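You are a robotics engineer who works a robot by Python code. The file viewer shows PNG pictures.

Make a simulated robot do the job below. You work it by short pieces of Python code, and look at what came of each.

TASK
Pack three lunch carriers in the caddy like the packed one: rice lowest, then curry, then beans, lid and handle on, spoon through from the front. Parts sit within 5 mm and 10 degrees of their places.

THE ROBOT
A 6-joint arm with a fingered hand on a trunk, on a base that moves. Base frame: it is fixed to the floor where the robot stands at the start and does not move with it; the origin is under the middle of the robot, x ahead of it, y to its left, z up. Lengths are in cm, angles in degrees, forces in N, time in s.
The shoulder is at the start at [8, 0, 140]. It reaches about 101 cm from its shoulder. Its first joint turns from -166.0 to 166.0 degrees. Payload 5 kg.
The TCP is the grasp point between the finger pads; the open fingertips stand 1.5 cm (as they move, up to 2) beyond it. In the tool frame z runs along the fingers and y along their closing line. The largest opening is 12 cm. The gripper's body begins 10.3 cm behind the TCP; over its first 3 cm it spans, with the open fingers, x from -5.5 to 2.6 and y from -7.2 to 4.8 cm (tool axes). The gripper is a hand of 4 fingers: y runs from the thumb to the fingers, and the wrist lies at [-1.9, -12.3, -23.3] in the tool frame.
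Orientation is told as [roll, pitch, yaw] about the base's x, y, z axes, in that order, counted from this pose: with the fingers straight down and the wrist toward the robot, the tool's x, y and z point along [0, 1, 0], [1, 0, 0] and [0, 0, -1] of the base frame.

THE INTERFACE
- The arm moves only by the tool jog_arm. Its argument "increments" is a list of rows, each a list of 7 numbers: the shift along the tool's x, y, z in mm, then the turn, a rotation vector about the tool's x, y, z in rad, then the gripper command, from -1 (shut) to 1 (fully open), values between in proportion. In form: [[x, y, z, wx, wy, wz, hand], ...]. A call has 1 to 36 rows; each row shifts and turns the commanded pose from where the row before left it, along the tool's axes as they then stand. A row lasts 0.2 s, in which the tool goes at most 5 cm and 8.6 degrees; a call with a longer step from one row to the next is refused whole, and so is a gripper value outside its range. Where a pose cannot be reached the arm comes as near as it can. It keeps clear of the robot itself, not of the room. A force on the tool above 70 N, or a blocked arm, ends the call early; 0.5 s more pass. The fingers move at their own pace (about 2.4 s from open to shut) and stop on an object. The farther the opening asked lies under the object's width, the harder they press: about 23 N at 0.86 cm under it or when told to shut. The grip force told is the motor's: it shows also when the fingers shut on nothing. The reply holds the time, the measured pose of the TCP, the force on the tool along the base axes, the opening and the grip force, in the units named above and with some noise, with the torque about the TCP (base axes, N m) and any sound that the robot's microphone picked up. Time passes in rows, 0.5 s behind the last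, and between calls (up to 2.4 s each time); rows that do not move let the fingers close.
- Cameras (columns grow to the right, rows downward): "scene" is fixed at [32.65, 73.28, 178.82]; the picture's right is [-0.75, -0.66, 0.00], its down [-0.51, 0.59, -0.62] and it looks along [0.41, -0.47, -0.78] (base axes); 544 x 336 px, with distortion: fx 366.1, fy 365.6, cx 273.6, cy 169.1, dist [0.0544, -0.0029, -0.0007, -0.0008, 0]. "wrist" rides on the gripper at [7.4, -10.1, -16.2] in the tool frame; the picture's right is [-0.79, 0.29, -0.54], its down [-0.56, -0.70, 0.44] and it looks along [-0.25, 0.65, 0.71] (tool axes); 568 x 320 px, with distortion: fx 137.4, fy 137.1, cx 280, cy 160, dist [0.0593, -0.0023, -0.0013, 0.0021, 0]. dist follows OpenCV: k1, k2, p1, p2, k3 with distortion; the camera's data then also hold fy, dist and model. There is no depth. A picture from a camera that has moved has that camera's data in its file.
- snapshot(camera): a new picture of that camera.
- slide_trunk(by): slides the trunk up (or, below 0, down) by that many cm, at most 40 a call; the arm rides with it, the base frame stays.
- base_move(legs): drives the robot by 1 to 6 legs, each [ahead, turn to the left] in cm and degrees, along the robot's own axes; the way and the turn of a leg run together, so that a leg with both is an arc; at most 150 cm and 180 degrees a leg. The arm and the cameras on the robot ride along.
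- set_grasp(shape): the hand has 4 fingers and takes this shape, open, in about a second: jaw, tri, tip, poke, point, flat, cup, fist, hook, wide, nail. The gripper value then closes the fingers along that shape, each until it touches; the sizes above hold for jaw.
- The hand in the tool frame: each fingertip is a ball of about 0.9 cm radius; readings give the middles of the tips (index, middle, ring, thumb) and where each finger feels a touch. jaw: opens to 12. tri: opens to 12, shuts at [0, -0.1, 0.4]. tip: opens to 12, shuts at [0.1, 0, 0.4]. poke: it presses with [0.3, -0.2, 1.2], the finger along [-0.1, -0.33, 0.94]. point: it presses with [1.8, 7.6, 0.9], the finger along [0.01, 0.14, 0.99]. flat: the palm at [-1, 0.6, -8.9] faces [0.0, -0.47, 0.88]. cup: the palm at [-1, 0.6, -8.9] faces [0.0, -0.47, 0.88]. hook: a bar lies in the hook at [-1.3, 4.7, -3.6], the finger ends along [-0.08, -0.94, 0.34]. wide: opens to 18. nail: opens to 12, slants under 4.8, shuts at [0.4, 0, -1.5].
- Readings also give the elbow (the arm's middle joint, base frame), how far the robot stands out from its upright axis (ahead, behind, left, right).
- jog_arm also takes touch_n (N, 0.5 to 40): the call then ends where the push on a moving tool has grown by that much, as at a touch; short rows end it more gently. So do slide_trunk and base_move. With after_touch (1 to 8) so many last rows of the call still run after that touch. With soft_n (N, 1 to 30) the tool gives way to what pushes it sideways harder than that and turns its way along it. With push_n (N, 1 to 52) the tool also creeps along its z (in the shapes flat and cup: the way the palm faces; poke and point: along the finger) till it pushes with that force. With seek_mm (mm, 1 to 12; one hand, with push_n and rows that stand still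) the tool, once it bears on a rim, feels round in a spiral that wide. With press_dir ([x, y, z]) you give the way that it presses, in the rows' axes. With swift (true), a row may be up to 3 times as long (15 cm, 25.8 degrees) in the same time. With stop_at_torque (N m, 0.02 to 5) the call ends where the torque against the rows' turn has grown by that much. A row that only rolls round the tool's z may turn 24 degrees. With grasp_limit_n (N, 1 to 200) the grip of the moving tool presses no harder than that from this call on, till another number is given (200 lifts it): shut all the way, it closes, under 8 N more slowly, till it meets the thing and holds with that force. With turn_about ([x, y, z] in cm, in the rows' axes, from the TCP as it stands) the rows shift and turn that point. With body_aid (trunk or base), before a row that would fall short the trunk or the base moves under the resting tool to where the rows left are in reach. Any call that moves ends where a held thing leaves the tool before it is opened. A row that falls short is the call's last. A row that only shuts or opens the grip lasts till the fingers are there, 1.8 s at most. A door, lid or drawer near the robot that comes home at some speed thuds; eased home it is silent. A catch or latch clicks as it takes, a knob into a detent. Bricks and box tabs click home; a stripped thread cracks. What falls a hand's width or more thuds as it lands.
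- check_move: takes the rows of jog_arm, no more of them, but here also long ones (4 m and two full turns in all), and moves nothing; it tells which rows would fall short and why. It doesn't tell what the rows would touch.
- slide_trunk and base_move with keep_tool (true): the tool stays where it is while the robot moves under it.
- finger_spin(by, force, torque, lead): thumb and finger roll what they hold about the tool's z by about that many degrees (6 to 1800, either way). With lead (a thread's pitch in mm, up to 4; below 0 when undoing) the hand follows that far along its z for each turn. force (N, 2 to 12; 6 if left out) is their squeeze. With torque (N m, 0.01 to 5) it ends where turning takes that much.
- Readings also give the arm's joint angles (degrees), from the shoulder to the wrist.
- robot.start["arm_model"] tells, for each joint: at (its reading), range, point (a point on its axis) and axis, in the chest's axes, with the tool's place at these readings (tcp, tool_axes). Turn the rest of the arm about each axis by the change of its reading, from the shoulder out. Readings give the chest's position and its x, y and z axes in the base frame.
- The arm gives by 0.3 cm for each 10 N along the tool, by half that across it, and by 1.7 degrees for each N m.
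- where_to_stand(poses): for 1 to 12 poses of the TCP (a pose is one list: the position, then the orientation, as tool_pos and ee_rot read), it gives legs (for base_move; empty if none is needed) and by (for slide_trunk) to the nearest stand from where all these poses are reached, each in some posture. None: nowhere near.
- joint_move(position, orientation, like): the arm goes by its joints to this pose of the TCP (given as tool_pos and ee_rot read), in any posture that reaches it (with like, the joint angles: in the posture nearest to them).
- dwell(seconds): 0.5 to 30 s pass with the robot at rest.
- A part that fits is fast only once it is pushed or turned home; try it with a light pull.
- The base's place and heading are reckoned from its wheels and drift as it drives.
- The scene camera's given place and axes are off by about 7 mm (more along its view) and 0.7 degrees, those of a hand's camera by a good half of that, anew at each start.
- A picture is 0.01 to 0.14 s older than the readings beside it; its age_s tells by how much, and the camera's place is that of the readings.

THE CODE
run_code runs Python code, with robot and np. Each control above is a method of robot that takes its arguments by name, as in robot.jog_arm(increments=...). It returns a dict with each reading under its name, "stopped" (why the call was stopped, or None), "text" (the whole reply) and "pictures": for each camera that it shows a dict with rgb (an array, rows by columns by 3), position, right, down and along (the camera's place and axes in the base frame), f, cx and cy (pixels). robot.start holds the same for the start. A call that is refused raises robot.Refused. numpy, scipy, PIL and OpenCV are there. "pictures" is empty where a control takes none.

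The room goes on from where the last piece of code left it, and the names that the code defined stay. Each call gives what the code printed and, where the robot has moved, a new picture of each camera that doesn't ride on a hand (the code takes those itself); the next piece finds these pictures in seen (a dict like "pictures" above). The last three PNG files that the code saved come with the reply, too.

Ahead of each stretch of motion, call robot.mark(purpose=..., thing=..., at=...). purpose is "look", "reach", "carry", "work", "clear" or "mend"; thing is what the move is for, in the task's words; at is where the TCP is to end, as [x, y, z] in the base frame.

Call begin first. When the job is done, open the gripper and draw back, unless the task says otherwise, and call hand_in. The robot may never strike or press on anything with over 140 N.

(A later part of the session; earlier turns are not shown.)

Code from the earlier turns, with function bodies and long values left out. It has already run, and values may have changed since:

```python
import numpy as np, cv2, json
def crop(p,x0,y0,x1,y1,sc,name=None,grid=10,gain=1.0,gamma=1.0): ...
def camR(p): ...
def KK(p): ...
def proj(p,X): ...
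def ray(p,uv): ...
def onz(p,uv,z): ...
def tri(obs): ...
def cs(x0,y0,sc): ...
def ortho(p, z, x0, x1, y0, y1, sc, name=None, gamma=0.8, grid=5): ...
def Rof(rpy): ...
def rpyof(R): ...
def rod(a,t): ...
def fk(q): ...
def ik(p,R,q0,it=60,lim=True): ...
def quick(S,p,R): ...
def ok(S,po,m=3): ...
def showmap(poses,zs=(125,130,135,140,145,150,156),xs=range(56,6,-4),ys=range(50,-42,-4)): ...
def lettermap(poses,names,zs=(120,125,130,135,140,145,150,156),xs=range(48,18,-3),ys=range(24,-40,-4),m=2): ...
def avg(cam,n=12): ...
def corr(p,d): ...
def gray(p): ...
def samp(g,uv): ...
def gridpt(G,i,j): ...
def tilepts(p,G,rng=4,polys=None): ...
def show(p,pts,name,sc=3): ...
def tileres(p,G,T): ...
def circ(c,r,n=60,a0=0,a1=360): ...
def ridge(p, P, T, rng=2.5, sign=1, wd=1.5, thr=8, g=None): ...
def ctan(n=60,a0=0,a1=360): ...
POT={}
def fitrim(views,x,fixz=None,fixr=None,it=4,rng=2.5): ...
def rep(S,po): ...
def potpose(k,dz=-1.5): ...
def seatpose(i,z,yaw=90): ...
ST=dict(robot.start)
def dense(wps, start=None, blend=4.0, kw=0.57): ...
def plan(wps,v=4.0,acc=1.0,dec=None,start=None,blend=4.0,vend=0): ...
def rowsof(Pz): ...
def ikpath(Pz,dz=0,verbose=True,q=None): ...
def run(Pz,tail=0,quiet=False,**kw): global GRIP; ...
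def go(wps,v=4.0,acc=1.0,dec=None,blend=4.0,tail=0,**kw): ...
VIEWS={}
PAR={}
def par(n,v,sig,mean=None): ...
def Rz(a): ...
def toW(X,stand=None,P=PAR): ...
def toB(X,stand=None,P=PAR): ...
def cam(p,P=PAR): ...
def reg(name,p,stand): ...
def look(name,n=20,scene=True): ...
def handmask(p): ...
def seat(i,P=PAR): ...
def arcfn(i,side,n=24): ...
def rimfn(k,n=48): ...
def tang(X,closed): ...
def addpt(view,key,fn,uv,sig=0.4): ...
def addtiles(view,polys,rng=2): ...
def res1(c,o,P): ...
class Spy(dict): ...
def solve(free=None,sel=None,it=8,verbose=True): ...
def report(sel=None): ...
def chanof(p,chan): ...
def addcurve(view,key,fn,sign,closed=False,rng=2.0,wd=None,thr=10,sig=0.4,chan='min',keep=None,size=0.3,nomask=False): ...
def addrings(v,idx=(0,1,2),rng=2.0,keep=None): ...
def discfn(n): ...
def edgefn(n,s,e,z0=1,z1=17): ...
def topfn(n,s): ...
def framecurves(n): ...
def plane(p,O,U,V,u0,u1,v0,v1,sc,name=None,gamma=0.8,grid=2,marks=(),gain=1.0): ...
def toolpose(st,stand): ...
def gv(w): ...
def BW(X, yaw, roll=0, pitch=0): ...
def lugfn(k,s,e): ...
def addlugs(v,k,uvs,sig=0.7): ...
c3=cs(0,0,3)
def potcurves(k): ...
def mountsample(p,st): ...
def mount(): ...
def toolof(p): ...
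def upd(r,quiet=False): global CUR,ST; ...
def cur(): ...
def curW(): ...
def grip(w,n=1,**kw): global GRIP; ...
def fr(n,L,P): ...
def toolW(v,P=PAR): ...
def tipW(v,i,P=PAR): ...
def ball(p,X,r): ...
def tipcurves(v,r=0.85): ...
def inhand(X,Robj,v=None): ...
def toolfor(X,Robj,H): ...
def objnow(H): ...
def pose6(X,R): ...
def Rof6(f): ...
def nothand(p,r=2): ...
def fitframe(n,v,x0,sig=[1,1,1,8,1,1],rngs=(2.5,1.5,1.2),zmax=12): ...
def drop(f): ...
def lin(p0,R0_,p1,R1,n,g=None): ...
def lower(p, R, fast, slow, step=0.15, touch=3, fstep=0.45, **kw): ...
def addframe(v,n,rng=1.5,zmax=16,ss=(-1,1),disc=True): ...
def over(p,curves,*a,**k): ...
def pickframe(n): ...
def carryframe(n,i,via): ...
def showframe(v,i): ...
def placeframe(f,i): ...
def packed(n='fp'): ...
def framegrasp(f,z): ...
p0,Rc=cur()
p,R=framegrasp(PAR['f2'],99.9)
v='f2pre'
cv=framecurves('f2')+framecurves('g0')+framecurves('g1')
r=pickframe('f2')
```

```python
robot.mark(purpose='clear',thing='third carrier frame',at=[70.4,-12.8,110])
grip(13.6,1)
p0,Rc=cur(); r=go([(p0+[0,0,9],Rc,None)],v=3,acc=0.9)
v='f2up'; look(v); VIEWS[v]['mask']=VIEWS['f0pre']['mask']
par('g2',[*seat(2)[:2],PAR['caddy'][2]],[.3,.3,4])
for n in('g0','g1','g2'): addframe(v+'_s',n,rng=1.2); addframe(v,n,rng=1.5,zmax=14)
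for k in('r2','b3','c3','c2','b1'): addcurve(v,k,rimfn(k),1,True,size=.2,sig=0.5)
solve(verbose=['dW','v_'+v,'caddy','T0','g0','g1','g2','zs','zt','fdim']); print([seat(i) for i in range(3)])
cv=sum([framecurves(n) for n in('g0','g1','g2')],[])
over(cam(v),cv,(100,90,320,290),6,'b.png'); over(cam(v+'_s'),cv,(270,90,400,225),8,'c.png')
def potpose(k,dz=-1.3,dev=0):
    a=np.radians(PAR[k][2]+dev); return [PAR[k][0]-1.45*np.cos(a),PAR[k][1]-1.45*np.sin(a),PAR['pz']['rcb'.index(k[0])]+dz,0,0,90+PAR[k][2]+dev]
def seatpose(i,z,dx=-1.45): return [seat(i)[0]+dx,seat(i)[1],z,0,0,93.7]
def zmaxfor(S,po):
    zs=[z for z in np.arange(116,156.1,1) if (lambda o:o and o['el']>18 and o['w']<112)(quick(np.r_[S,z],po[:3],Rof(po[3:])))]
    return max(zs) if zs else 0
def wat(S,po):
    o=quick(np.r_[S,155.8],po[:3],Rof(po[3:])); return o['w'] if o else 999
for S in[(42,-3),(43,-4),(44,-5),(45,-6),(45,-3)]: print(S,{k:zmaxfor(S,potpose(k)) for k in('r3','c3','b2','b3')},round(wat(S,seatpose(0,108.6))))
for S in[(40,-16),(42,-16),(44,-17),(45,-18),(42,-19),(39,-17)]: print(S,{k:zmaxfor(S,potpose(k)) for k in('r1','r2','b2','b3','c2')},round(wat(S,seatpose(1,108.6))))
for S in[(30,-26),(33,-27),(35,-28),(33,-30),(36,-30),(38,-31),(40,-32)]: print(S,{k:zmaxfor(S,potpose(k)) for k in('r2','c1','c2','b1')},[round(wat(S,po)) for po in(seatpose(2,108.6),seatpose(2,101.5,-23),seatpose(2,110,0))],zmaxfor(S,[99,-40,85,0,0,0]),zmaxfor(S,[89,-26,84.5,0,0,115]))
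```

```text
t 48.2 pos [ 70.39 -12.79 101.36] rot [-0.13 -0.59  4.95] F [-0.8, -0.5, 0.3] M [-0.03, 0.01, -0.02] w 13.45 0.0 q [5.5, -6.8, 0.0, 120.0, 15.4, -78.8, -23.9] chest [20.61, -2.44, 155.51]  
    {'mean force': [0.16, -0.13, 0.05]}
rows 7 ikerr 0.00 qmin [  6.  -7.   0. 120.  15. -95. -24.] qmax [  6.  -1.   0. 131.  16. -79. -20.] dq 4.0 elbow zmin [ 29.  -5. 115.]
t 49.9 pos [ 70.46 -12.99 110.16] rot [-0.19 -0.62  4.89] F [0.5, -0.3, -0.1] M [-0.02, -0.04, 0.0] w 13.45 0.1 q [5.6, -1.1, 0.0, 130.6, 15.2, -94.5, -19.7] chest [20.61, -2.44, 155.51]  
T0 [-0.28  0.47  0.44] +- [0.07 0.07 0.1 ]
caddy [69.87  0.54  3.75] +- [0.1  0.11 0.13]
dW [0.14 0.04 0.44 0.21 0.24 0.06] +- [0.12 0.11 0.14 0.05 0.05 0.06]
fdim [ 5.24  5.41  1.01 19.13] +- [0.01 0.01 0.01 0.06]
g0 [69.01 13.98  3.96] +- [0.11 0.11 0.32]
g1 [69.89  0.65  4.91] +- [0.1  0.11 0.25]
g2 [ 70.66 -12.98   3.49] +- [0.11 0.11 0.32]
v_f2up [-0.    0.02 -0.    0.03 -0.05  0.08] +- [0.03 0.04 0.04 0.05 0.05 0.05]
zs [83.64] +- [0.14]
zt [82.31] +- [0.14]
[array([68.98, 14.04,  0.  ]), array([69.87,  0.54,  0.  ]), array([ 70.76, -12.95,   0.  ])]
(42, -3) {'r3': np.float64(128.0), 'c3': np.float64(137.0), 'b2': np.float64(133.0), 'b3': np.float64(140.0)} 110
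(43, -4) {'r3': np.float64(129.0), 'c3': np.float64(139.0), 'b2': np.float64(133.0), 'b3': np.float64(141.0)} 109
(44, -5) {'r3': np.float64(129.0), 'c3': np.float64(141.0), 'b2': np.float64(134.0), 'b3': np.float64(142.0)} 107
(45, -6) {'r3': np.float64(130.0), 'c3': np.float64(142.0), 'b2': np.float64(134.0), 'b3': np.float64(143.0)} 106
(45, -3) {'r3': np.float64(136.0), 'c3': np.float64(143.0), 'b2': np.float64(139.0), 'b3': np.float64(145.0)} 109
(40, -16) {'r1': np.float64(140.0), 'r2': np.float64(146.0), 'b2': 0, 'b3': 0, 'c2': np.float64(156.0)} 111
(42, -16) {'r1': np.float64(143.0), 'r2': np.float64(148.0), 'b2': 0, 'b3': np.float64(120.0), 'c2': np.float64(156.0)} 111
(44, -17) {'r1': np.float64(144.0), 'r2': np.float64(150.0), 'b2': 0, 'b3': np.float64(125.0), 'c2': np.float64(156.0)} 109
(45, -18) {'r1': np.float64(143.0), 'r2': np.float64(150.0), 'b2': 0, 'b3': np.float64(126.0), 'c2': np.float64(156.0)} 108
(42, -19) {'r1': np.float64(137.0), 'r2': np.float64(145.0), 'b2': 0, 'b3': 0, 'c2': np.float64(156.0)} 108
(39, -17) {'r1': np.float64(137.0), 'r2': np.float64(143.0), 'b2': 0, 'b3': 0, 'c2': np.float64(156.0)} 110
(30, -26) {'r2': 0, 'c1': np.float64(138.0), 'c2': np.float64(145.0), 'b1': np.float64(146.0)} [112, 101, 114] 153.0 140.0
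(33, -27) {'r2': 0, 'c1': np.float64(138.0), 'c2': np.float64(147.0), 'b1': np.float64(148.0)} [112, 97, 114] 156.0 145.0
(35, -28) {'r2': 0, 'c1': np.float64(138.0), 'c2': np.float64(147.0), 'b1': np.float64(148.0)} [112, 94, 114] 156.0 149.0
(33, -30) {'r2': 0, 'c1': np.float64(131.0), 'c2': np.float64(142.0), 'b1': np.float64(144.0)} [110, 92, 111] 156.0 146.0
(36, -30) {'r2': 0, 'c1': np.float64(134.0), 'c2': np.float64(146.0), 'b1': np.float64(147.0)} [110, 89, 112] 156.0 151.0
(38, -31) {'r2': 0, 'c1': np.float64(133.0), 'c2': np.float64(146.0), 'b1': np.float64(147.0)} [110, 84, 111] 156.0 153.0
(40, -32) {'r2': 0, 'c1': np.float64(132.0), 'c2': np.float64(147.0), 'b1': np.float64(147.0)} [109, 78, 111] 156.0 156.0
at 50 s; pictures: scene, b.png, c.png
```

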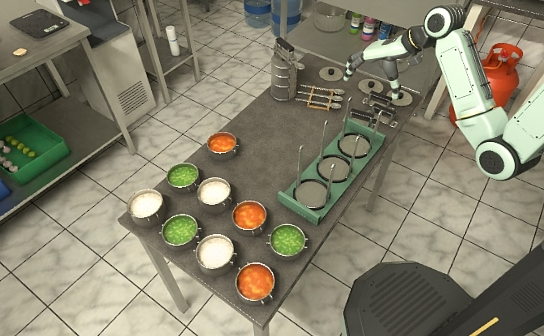

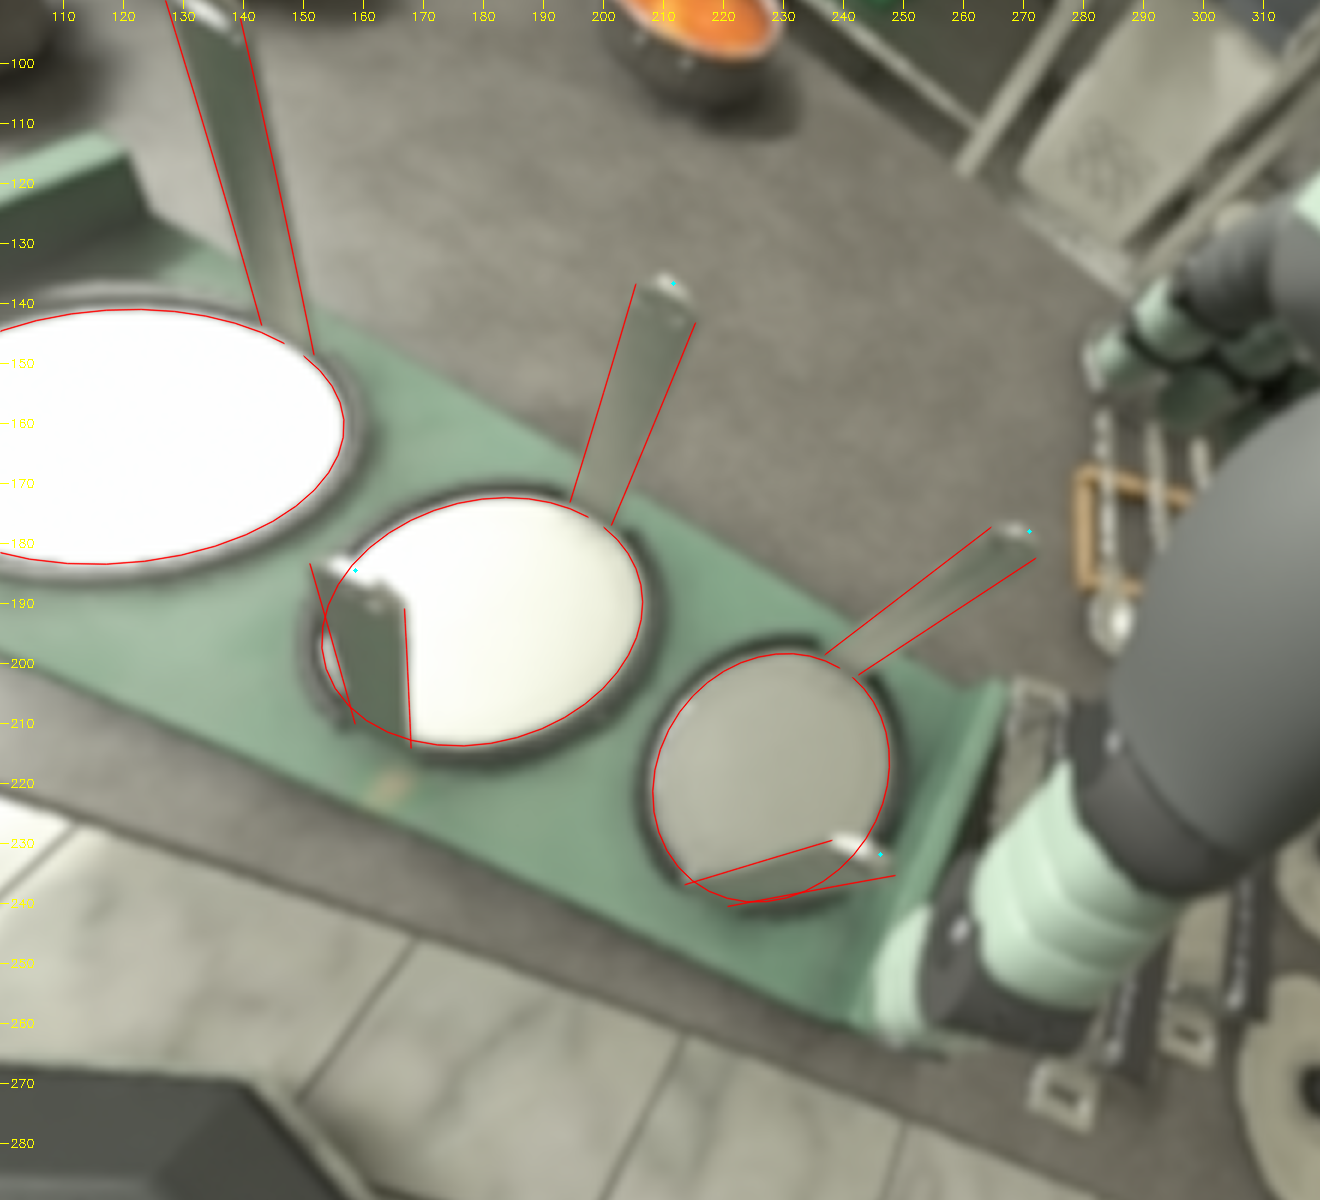

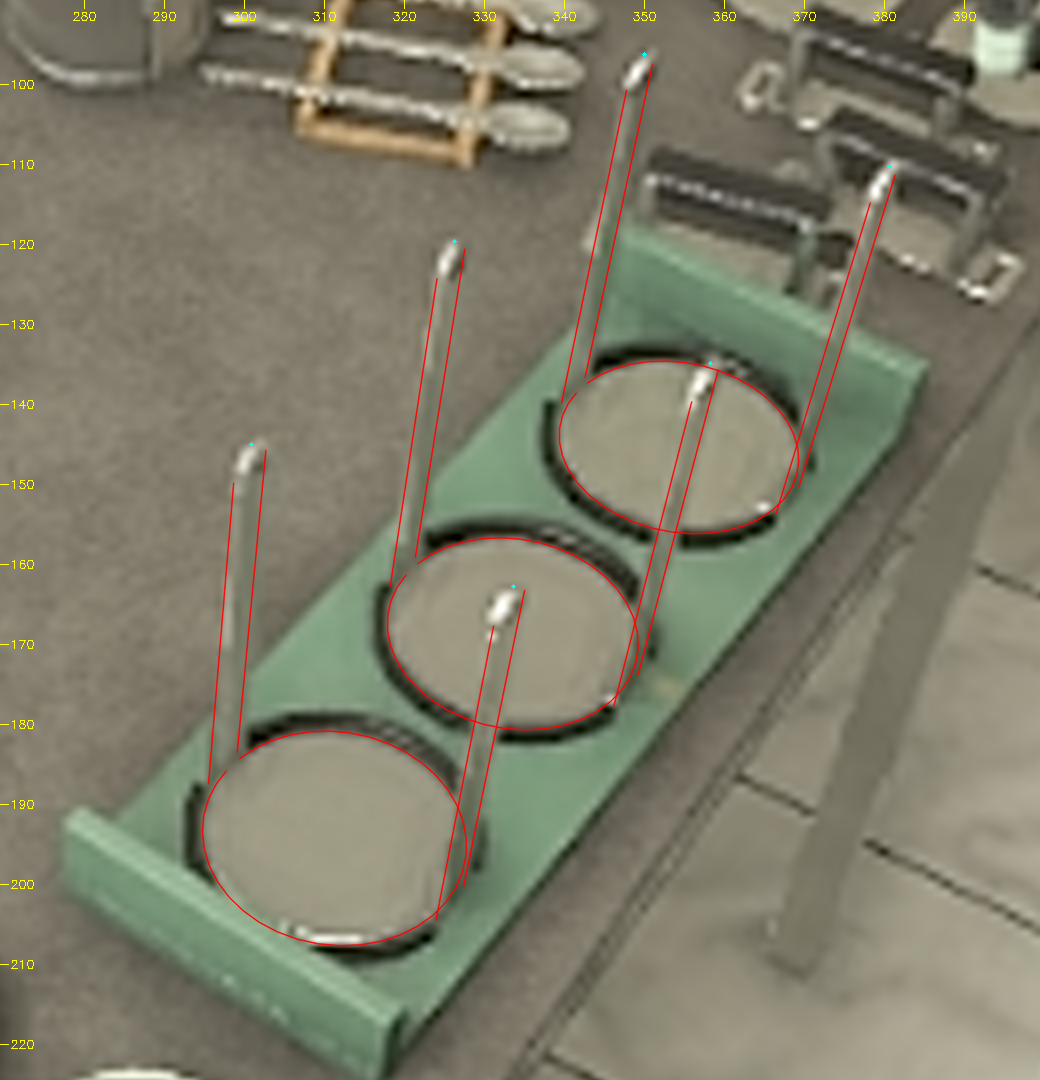

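```python
print('leg',onz(cam('S0'),[(369.5,210)],0), 'table edge',onz(cam('S0'),[(335,219),(395,140)],82))
robot.mark(purpose='reach',thing='rice pot for the left carrier',at=[100.5,52.6,87])
r=upd(robot.base_move(legs=[[24.6,-8.5],[0,98.7]])); print(r['robot x, y, heading'],r['elbow'])
STAND=1; par('T1',PAR['T0'].copy(),[1.5,1.5,2])
v='s1'; look(v); VIEWS[v]['mask']=VIEWS['f0pre']['mask']
cv=sum([potcurves(k) for k in POT],[])+sum([framecurves(n) for n in('g0','g1','g2')],[])
over(cam(v),cv,(0,0,568,320),3,'a.png',grid=20)
```

```text
leg [[ 68.42 -51.21   0.  ]] table edge [[ 58.38  15.64  82.  ]
 [ 61.68 -26.34  82.  ]]
t 56.7 pos [ 52.57  39.3  110.21] rot [-0.21 -0.49 96.66] F [0.6, 0.9, -1.1] M [0.01, -0.01, -0.02] w 13.45 0.0 q [5.4, -1.1, 0.0, 130.6, 15.1, -94.5, -19.6] chest [43.5, -10.92, 155.54]  
[43.5, -10.82, 76.2] [46.11, -0.03, 114.87]
at 57 s; pictures: scene, a.png
```

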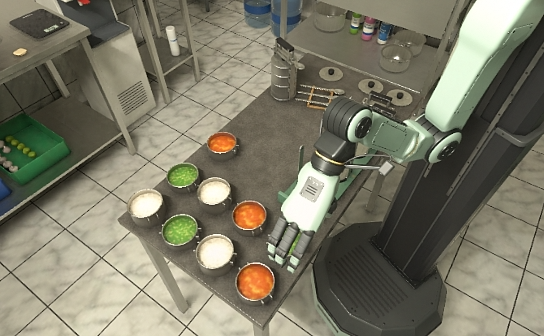

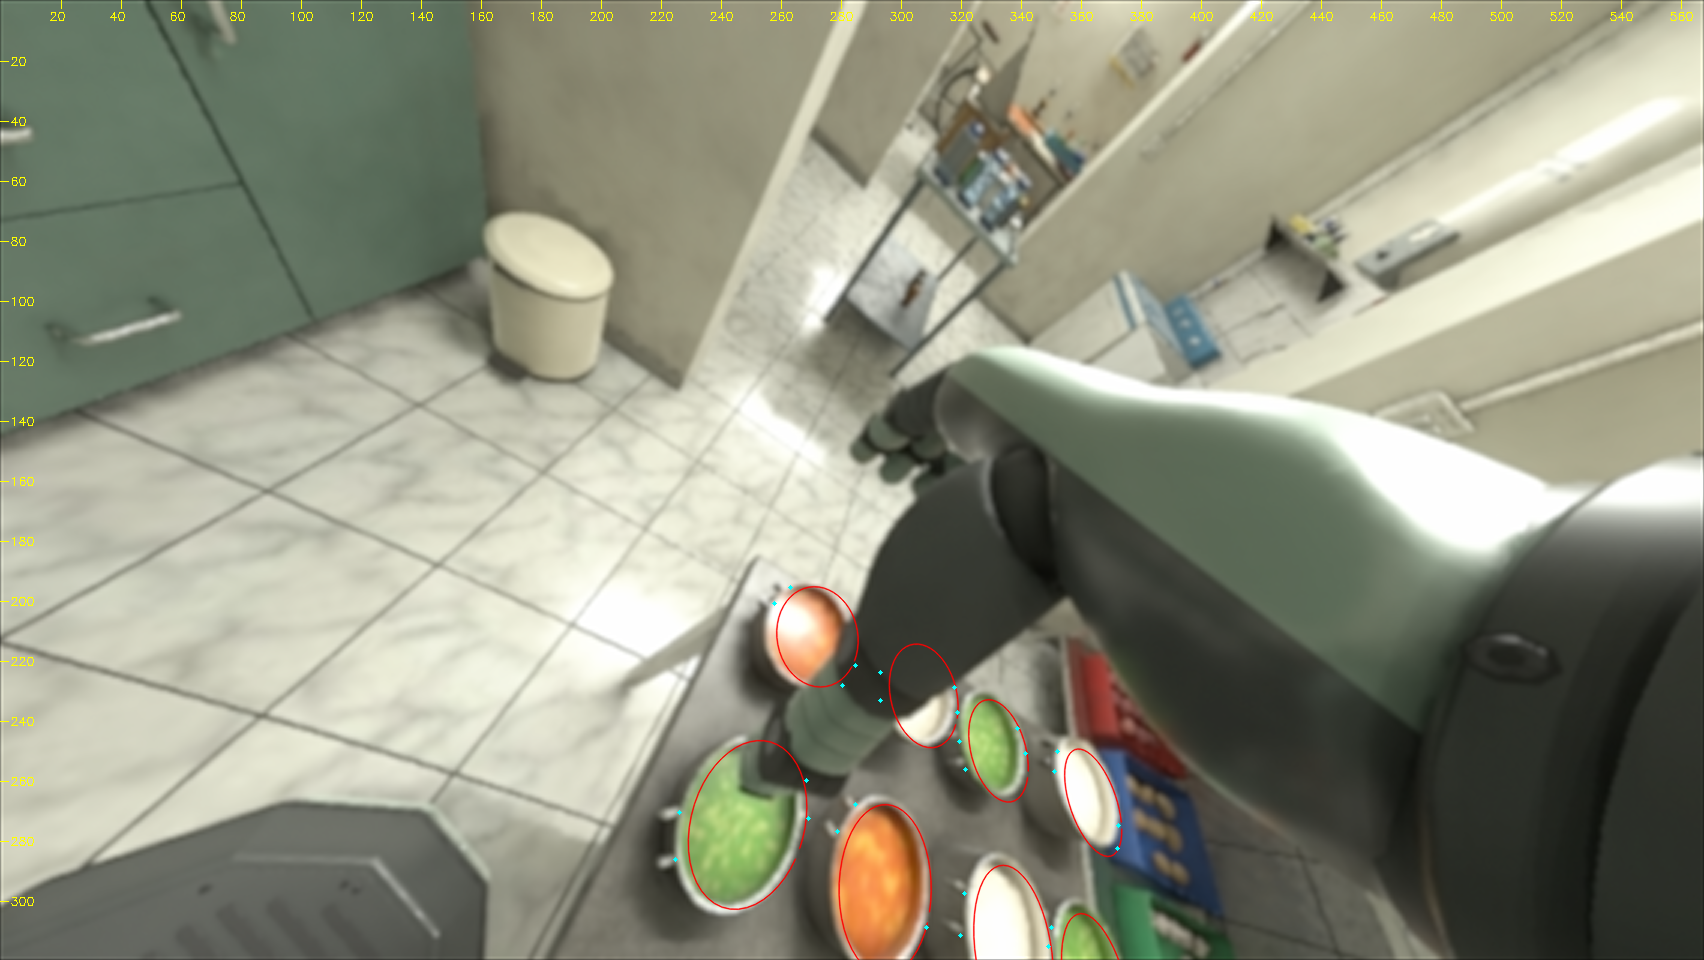

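```python
v='s1'
addpt(v,'i1',lugfn('b1',-1,1),c3(668,815),1); addpt(v,'i2',lugfn('b1',-1,-1),c3(666,862),1)
addpt(v,'i3',lugfn('r2',-1,1),c3(955,884),1); addpt(v,'i4',lugfn('r2',-1,-1),c3(951,928),1)
solve(['T1']); drop(lambda k:k[0]==v)
for rng in(3,2,1.5):
    for k in('c1','b1','c2','b2','r2','r3','b3'): addcurve(v,k,rimfn(k),1,True,rng=rng,size=.2,sig=0.5)
    addtiles(v,[[(0,150),(150,95),(160,135),(230,135),(245,180),(200,225),(195,270),(180,300),(165,280),(140,262),(90,262),(0,290)]],rng+1)
    solve(['T1','v_s1'],verbose=rng==1.5)
solve(verbose=['dW','dS','T1','T0','caddy','r3'])
report(lambda k:k[0]==v)
cv=sum([potcurves(k) for k in POT],[])
over(cam(v),cv,(200,180,400,320),7,'a.png')
print('shoulder',toW(np.array(ST['chest position'])+np.array(ST['chest axes']).T@[8,0,0]))
```

```text
T1 [-0.27  0.63 -0.88] +- [0.26 0.09 0.35]
T1 [-0.45  0.52 -0.92] +- [0.1  0.06 0.11]
v_s1 [-0.    0.   -0.03  0.11 -0.07 -0.  ] +- [0.05 0.05 0.03 0.03 0.02 0.1 ]
T0 [-0.29  0.48  0.43] +- [0.07 0.07 0.1 ]
T1 [-0.45  0.53 -0.92] +- [0.19 0.17 0.14]
caddy [69.87  0.55  3.75] +- [0.1  0.11 0.13]
dS [-0.28 -0.36  0.49 -0.77  0.01  0.34] +- [0.19 0.14 0.21 0.02 0.07 0.09]
dW [0.13 0.04 0.43 0.21 0.22 0.06] +- [0.12 0.11 0.14 0.05 0.05 0.06]
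r3 [102.19  52.04 -13.92] +- [0.16 0.15 0.86]
('s1', 'c1') 4 med 0.13 rms 0.31 
('s1', 'b1') 28 med 0.08 rms 0.12 
('s1', 'c2') 30 med 0.15 rms 0.22 
('s1', 'b2') 32 med 0.14 rms 0.33 
('s1', 'r2') 18 med 0.29 rms 0.32 
('s1', 'r3') 21 med 0.09 rms 0.16 
('s1', 'b3') 17 med 0.14 rms 0.26 
('s1', 'tiles') 136 med 0.10 rms 0.19 
shoulder [ 44.87  -2.22 155.54]
at 57 s; pictures: a.png
```

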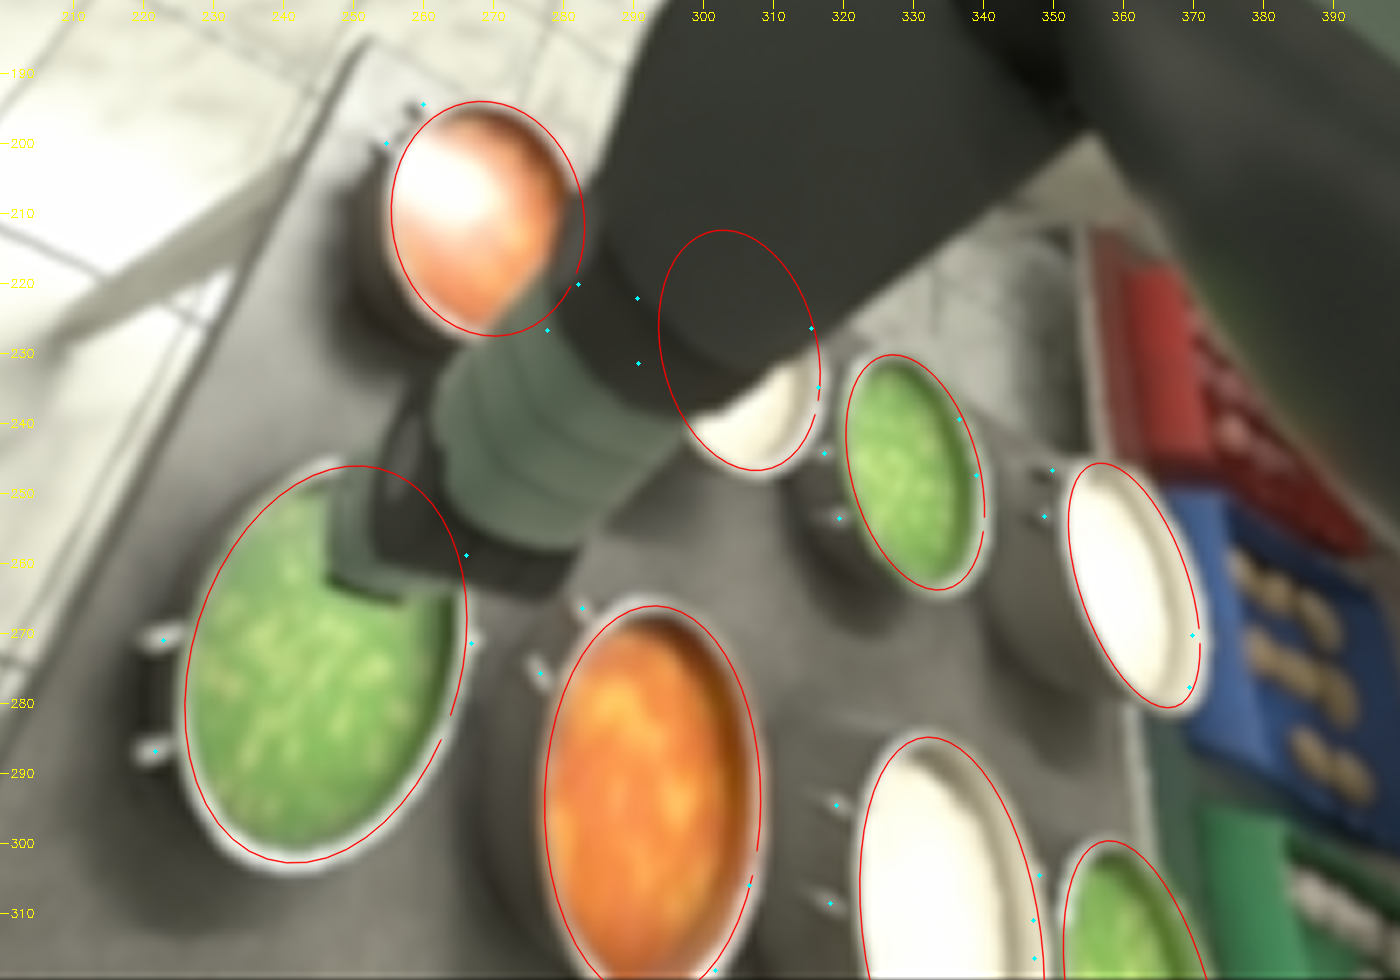

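```python
GX=-1.3
def rimz(k): return PAR['pz']['rcb'.index(k[0])]
def potgrasp(k,dz=-1.3,dev=0,gy=0.1):
    yaw=90+PAR[k][2]+dev
    p,R=BW([0,0,0],yaw); Rw=Rz(PAR['T%d'%STAND][2])@R
    return toB(np.r_[PAR[k][:2],rimz(k)+dz]-Rw@[GX,gy,0]),R
def armclear(o,Pz,dz=0):
    # least distance from the arm's link axes to the strap tops (world), for an ikpath result
    cp=np.array(ST['chest position'])+[0,0,dz]; CA=np.array(ST['chest axes']).T; best=(99,)
    tops=np.vstack([topfn('g%d'%i,s)(PAR) for i in range(3) for s in(-1,1)]+[[[109.4,-20,106.5]]])
    for row in o:
        pts=fk(row[:7])[2]; S_,E,Wp=[toW(CA@pts[j]+cp) for j in(1,3,5)]
        for a,b in((S_,E),(E,Wp)):
            t=np.clip((tops-a)@(b-a)/((b-a)@(b-a)),0,1); d=np.linalg.norm(a+t[:,None]*(b-a)-tops,axis=1).min()
            if d<best[0]: best=(round(d,1),E.round(0))
    return best
p,R=potgrasp('r3')
Pz=plan([(np.r_[p[:2],114.5],R,gv(12.2))],v=4.5,acc=1.0); o=ikpath(Pz); print(armclear(o,Pz))
print(robot.check_move(increments=rowsof(Pz))['text'])
P2=[(np.r_[p[:2],91.5],R,0),(p,R,0)]; o2=ikpath(P2,dz=-23,q=o[-1,:7]); print(armclear(o2,P2,-23))
```

```text
rows 16 ikerr 0.00 qmin [  6.  -1.   0.  48.  15. -96. -40.] qmax [ 38.  54.   0. 130.  23. -73. -20.] dq 9.0 elbow zmin [ 46.   0. 115.]
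(np.float64(17.6), array([ 58.,  12., 119.]))
every row is in reach
fingertips at the last pose, as now bent (base frame): [[101.3, 59.6, 114.5], [103.6, 59.2, 114.5], [105.6, 58.8, 114.9], [98.6, 44.4, 114.7]]
rows 1 ikerr 0.01 qmin [ 38.  54.   0.  41.  23. -73. -43.] qmax [ 38.  54.   0.  48.  24. -66. -40.] dq 7.0 elbow zmin [ 73.  19. 111.]
(np.float64(10.0), array([ 73.,  19., 111.]))
at 57 s; pictures: scene
```

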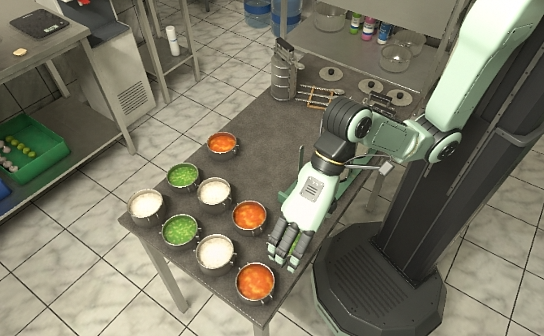

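```python
def trunk(by,**k): return upd(robot.slide_trunk(by=float(by),**k))
Pz=plan([(np.r_[p[:2],112.2],R,gv(12.2))],v=4.5,acc=1.0); o=ikpath(Pz)
P2=[(np.r_[p[:2],91.5],R,0),(p,R,0)]; o2=ikpath(P2,dz=-20.7,q=o[-1,:7]); print(armclear(o2,P2,-20.7))
run(Pz); trunk(-20.7)
v='r3pre'; look(v); VIEWS[v]['mask']=handmask(None)
for rng in(2.5,1.5):
    for k in('r3','b2','r2','b3','c2','r1','c1','b1'): addcurve(v,k,rimfn(k),1,True,rng=rng,size=.2,sig=0.5)
    solve(['T1','v_'+v],verbose=False)
solve(verbose=['dW','T1','r3','v_'+v]); report(lambda k:k[0]==v)
cv=sum([potcurves(k) for k in POT],[])
over(cam(v),cv,(0,0,568,320),3,'a.png',grid=20);over(cam(v),cv,(210,140,330,260),9,'b.png'); over(cam(v+'_s'),cv,(90,110,260,270),6,'c.png')
print(ST['fingertips'],potgrasp('r3')[0])
```

```text
rows 16 ikerr 0.00 qmin [  6.  -1.   0.  45.  15. -96. -41.] qmax [ 38.  54.   0. 130.  24. -69. -20.] dq 10.0 elbow zmin [ 46.   0. 115.]
rows 1 ikerr 0.00 qmin [ 38.  54.   0.  36.  24. -69. -45.] qmax [ 38.  54.   0.  45.  25. -62. -41.] dq 9.0 elbow zmin [ 73.  19. 114.]
(np.float64(12.1), array([ 73.,  19., 114.]))
t 60.3 pos [100.49  52.04 112.11] rot [ 0.25  0.08 77.12] F [-0.6, -0.2, 0.5] M [-0.02, 0.0, 0.02] w 12.2 0.1 q [38.3, 52.9, 0.0, 45.9, 23.8, -70.2, -41.1] chest [43.54, -10.85, 155.51]  
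t 63.2 pos [100.35  52.07  91.42] rot [ 0.15 -0.02 77.  ] F [0.0, 0.6, -0.4] M [0.02, 0.0, -0.01] w 12.2 0.1 q [38.3, 52.8, 0.0, 46.2, 23.8, -70.3, -41.1] chest [43.62, -10.9, 134.84]  
T1 [-0.26  0.45 -0.8 ] +- [0.15 0.15 0.12]
dW [0.13 0.02 0.54 0.21 0.24 0.11] +- [0.11 0.1  0.12 0.05 0.04 0.05]
r3 [102.19  52.04 -13.87] +- [0.16 0.14 0.86]
v_r3pre [ 0.05 -0.01  0.08 -0.03 -0.    0.16] +- [0.04 0.05 0.03 0.1  0.09 0.07]
('r3pre', 'b2') 44 med 0.13 rms 0.17 
('r3pre', 'r2') 6 med 0.11 rms 0.15 
('r3pre', 'b3') 13 med 0.16 rms 0.24 
('r3pre', 'r1') 10 med 0.37 rms 0.46 
[[0.84, 6.94, 0.24], [-1.44, 7.01, 0.47], [-3.53, 7.07, -0.05], [0.0, -7.14, 0.18]] [100.43  52.24  86.89]
at 63 s; pictures: scene, a.png, b.png, c.png
```

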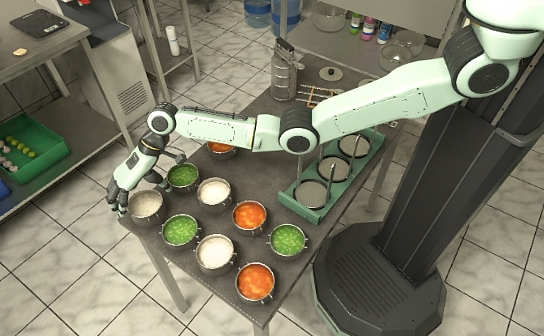

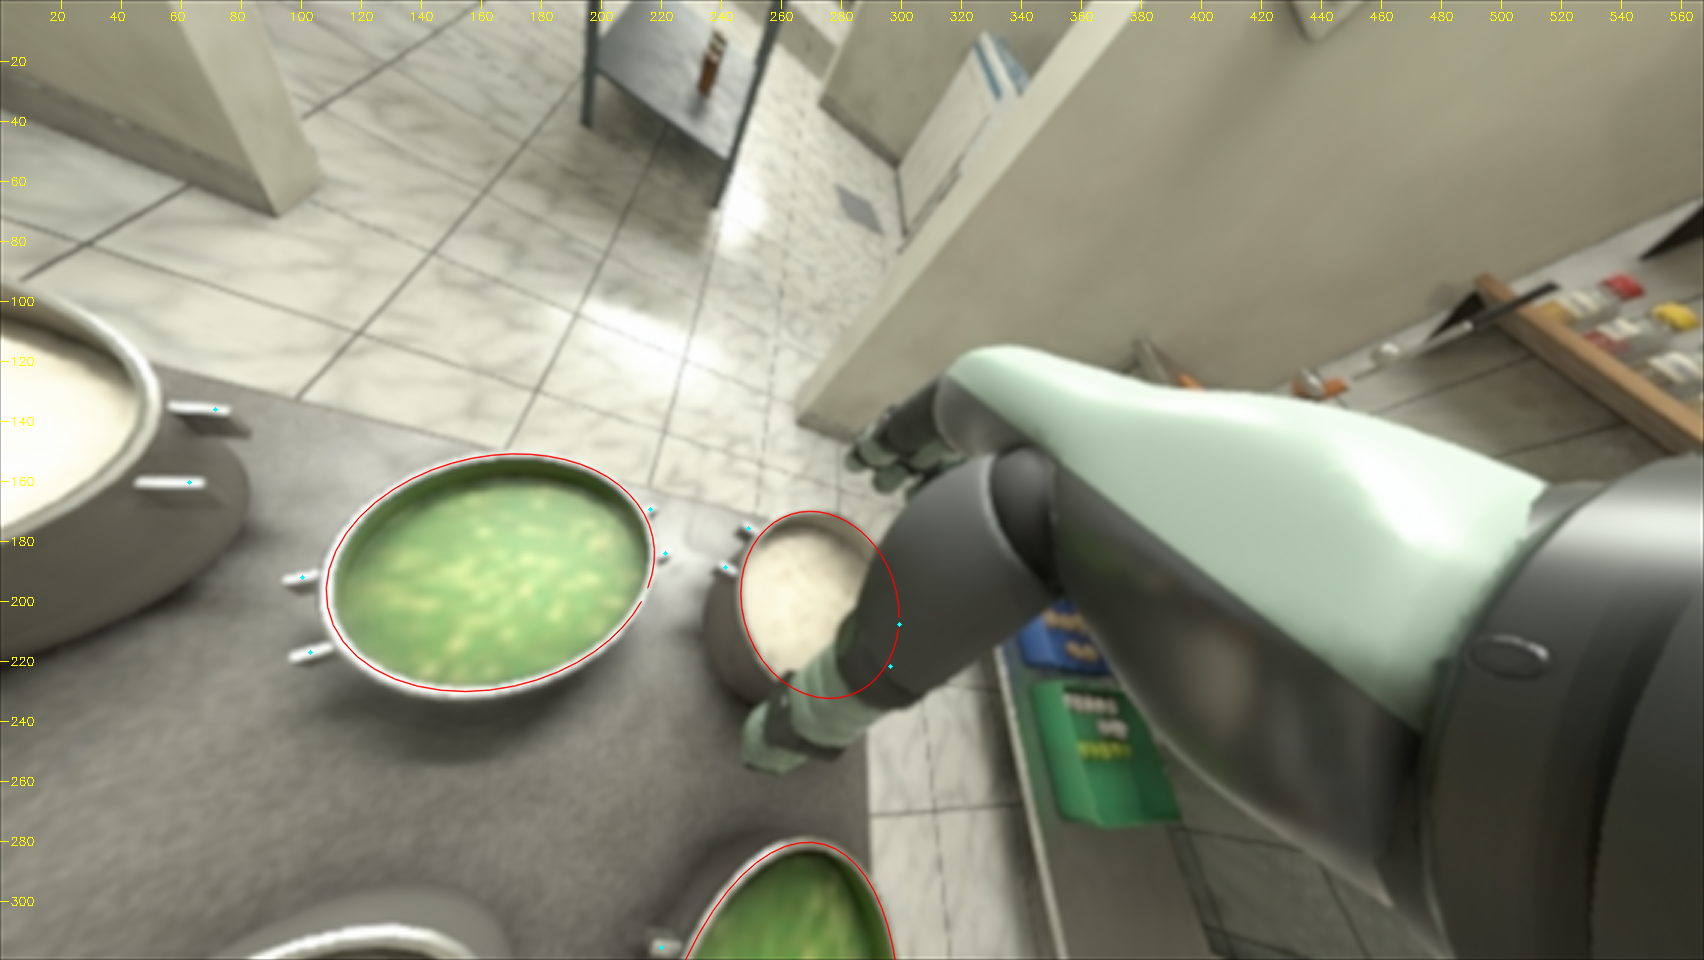

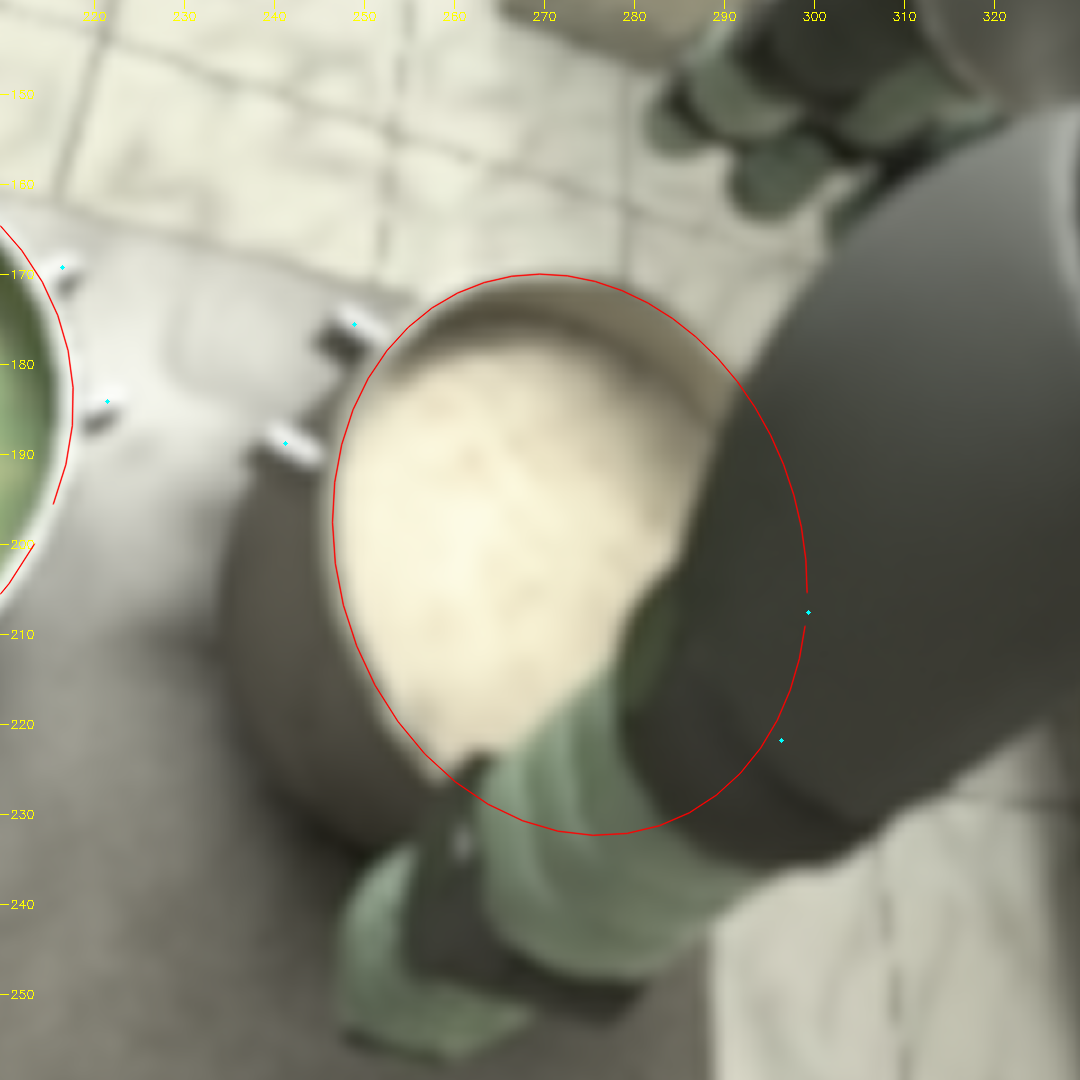

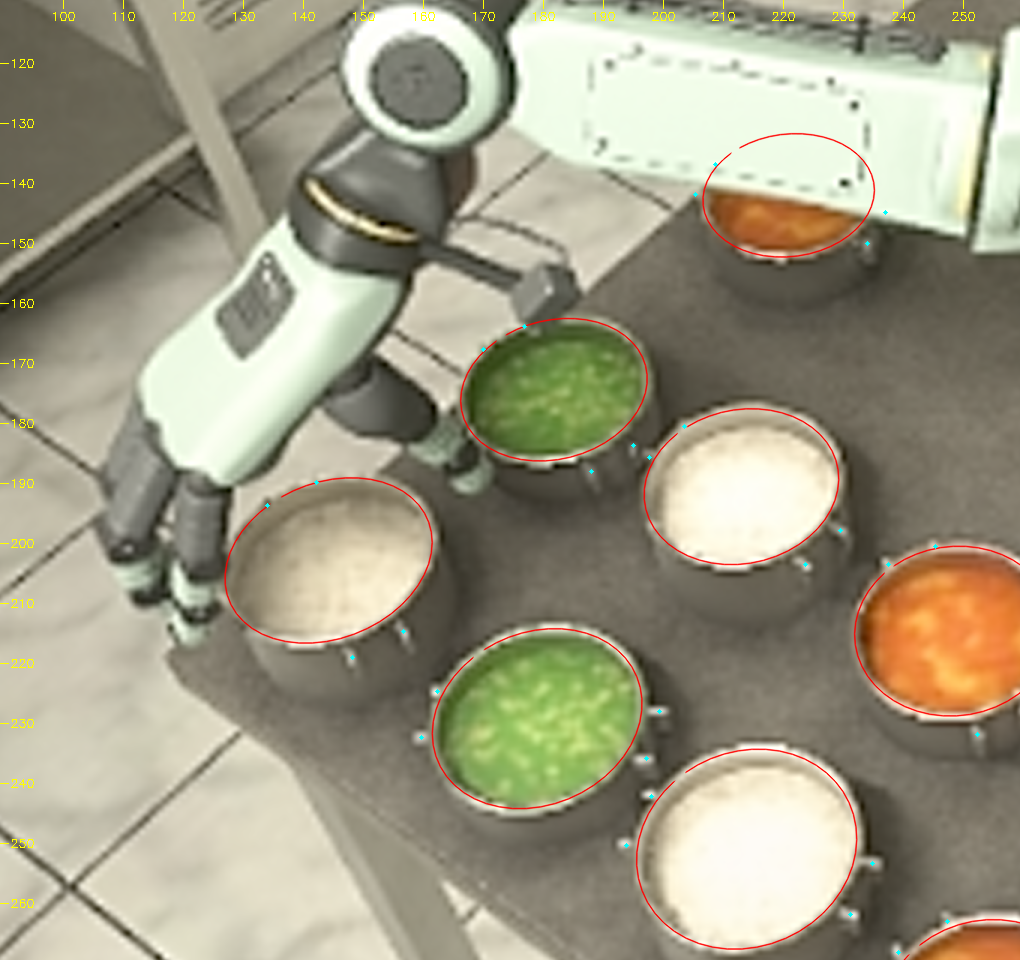

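```python
addlugs(v,'r3',[cs(210,140,9)(355,324),cs(210,140,9)(289,444)],0.5); addlugs(v,'b2',[c3(301,578),c3(310,654)],1.5); addlugs(v,'r1',[c3(205,409),c3(178,483)],4)
solve(verbose=['r3','dW'])
def pickpot(k,dev=0,F=16):
    p,R=potgrasp(k,dev=dev)
    Pz=plan([(p,R,gv(12.0))],v=2,acc=0.6); ikpath(Pz); Pz+=[(p,R,gv(8.6))]*3
    r=run(Pz,grasp_limit_n=F); print(r['fingertips']); return r
r=pickpot('r3')
v='r3g'; look(v)
cv=sum([potcurves(k) for k in POT],[])
over(cam(v),cv,(210,130,330,250),9,'b.png'); over(cam(v+'_s'),cv,(100,150,200,250),10,'c.png')
```

```text
dW [0.13 0.02 0.54 0.21 0.24 0.11] +- [0.11 0.1  0.12 0.05 0.04 0.05]
r3 [102.2   52.04 -13.84] +- [0.15 0.14 0.6 ]
rows 6 ikerr 0.00 qmin [ 38.  53.   0.  37.  24. -70. -45.] qmax [ 38.  53.   0.  46.  25. -62. -41.] dq 3.0 elbow zmin [ 73.  18. 113.]
t 66.4 pos [100.67  52.15  86.81] rot [ 0.13  0.15 77.15] F [-0.4, -1.6, -0.2] M [-0.05, 0.06, 0.01] w 9.78 16.1 q [38.3, 53.8, 0.0, 36.4, 25.4, -62.5, -45.1] chest [43.65, -10.89, 134.83]  
    {'mean force': [-0.5, -0.95, -0.07], 'touch': [[0.72, 4.73, -1.46], [-1.61, 5.19, 0.46], [-3.38, 4.77, 0.17], [-0.15, -4.57, 0.38]]}
[[0.82, 5.59, 0.66], [-1.54, 5.88, 0.5], [-3.62, 5.55, 0.01], [0.12, -5.34, 0.36]]
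at 66 s; pictures: scene, b.png, c.png
```

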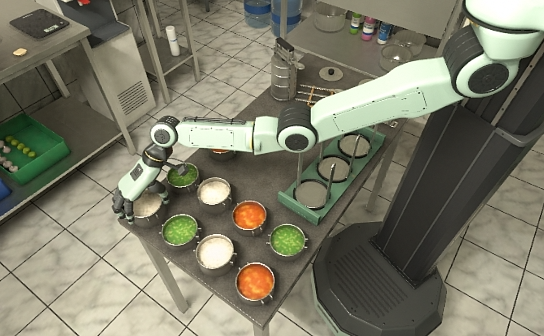

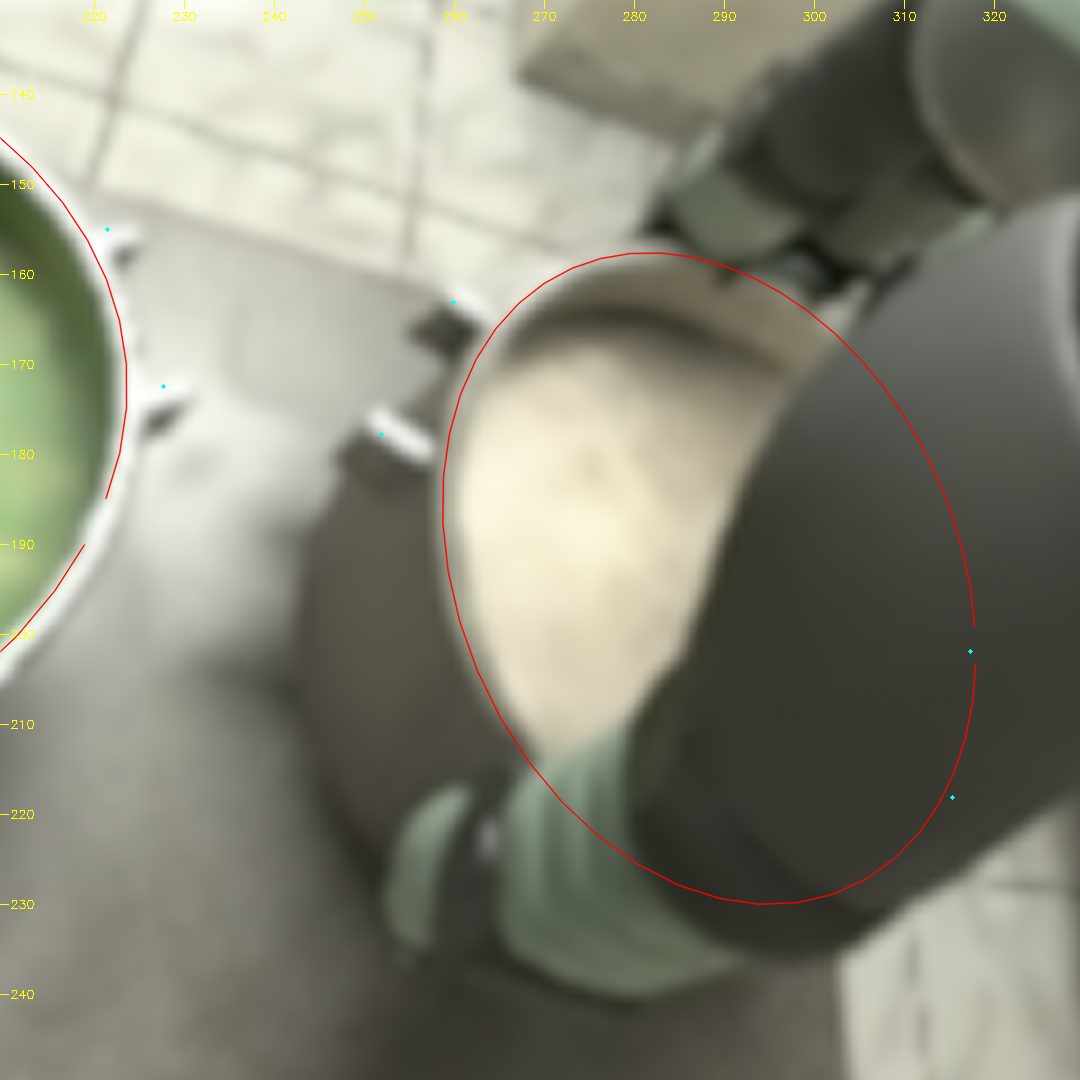

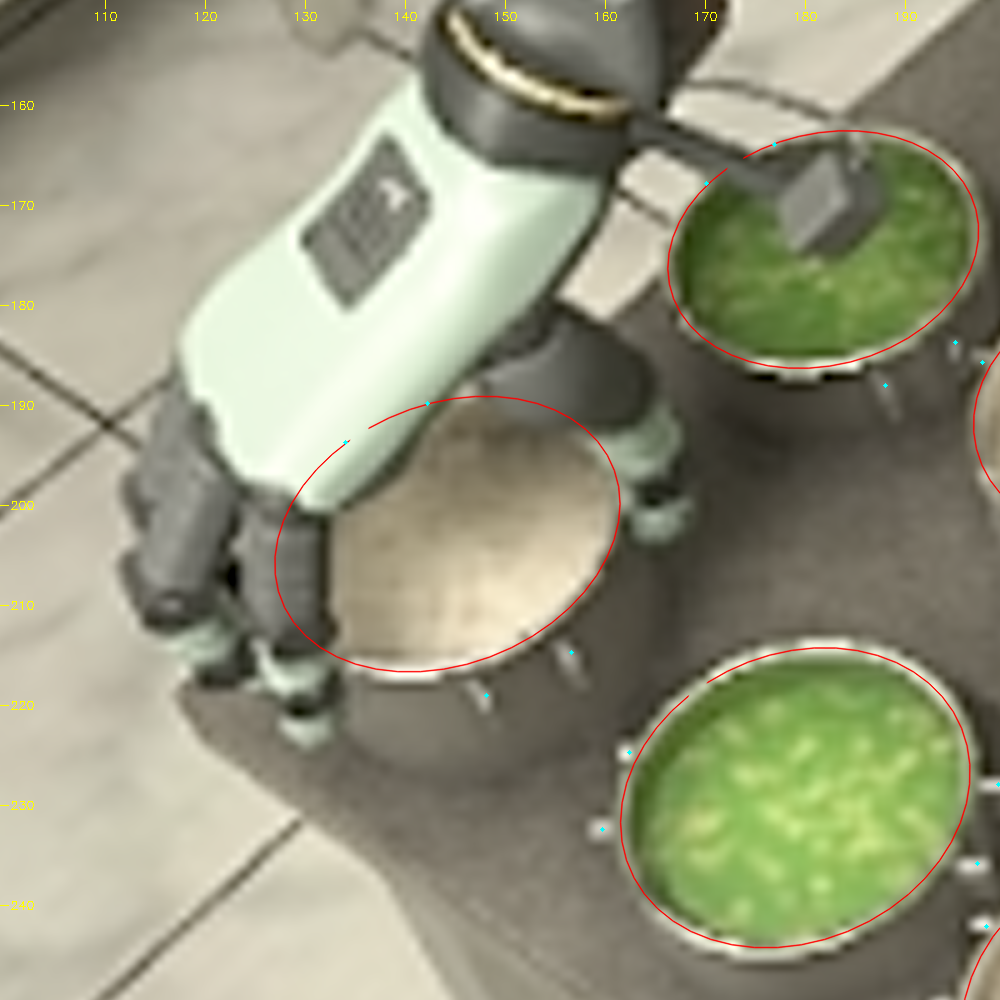

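```python
ZTAB=82.0
def ph(k): return rimz(k)-ZTAB
def Rg(i): return Rz(PAR['g%d'%i][2])
def ztop(): return PAR['zs'][0]+PAR['fdim'][3]
def toolfor(X,Robj,H):
    R=Robj@H[1].T; t=np.asarray(X)-R@H[0]; return toB(t),Rz(-PAR['T%d'%STAND][2])@R
HELD='r3'; H=inhand([*PAR[HELD][:2],rimz(HELD)],Rz(PAR[HELD][2])); print(H[0])
def seatrim(i,z): return np.r_[PAR['g%d'%i][:2],z]
p2,R2=toolfor(seatrim(0,ztop()+1.1+ph(HELD)),Rg(0),H); print(p2,rpyof(R2))
robot.mark(purpose='carry',thing='rice pot',at=[round(p2[0],1),round(p2[1],1),88.5])
r=trunk(155.8-ST['chest position'][2]); print(r['fingertips'])
p0,Rc=cur()
Pz=plan([(np.r_[p2[:2]+[6,8],p2[2]+1.2],R2,None,8),(p2,R2,None)],v=4,acc=0.7,dec=0.5); o=ikpath(Pz); print(o[-1])
print(robot.check_move(increments=rowsof(Pz))['text'])
```

```text
[-1.05  0.13 -1.38]
[ 68.08  13.3  108.62] [ 0.13  0.15 94.98]
t 69.7 pos [100.59  52.22 107.7 ] rot [-0.14  0.23 76.99] F [0.4, 0.4, -3.0] M [0.02, 0.02, 0.0] w 9.72 16.3 q [38.1, 53.6, 0.0, 37.3, 24.8, -62.8, -44.6] chest [43.63, -10.8, 155.54]  
    {'touch': [[0.72, 4.65, -1.51], [-1.61, 5.21, 0.43], [-3.28, 4.91, 0.28], [-0.08, -4.54, 0.44]]}
[[0.82, 5.59, 0.66], [-1.42, 5.9, 0.44], [-3.41, 5.53, 0.15], [0.02, -5.28, 0.44]]
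rows 20 ikerr 0.63 qmin [  38.  -10.    0.   37.   24. -115.  -63.] qmax [ 67.  54.   0. 137.  42. -63. -43.] dq 9.0 elbow zmin [ 45.  -3. 115.]
[  66.97  -10.43    0.    137.04   41.77 -115.    -62.86    0.63   41.95   -3.64  114.8 ]
every row is in reach
fingertips at the last pose, as now bent (base frame): [[66.6, 18.8, 107.9], [68.8, 19.3, 108.1], [70.9, 19.1, 108.5], [68.3, 8.0, 108.2]]
at 70 s; pictures: scene
```

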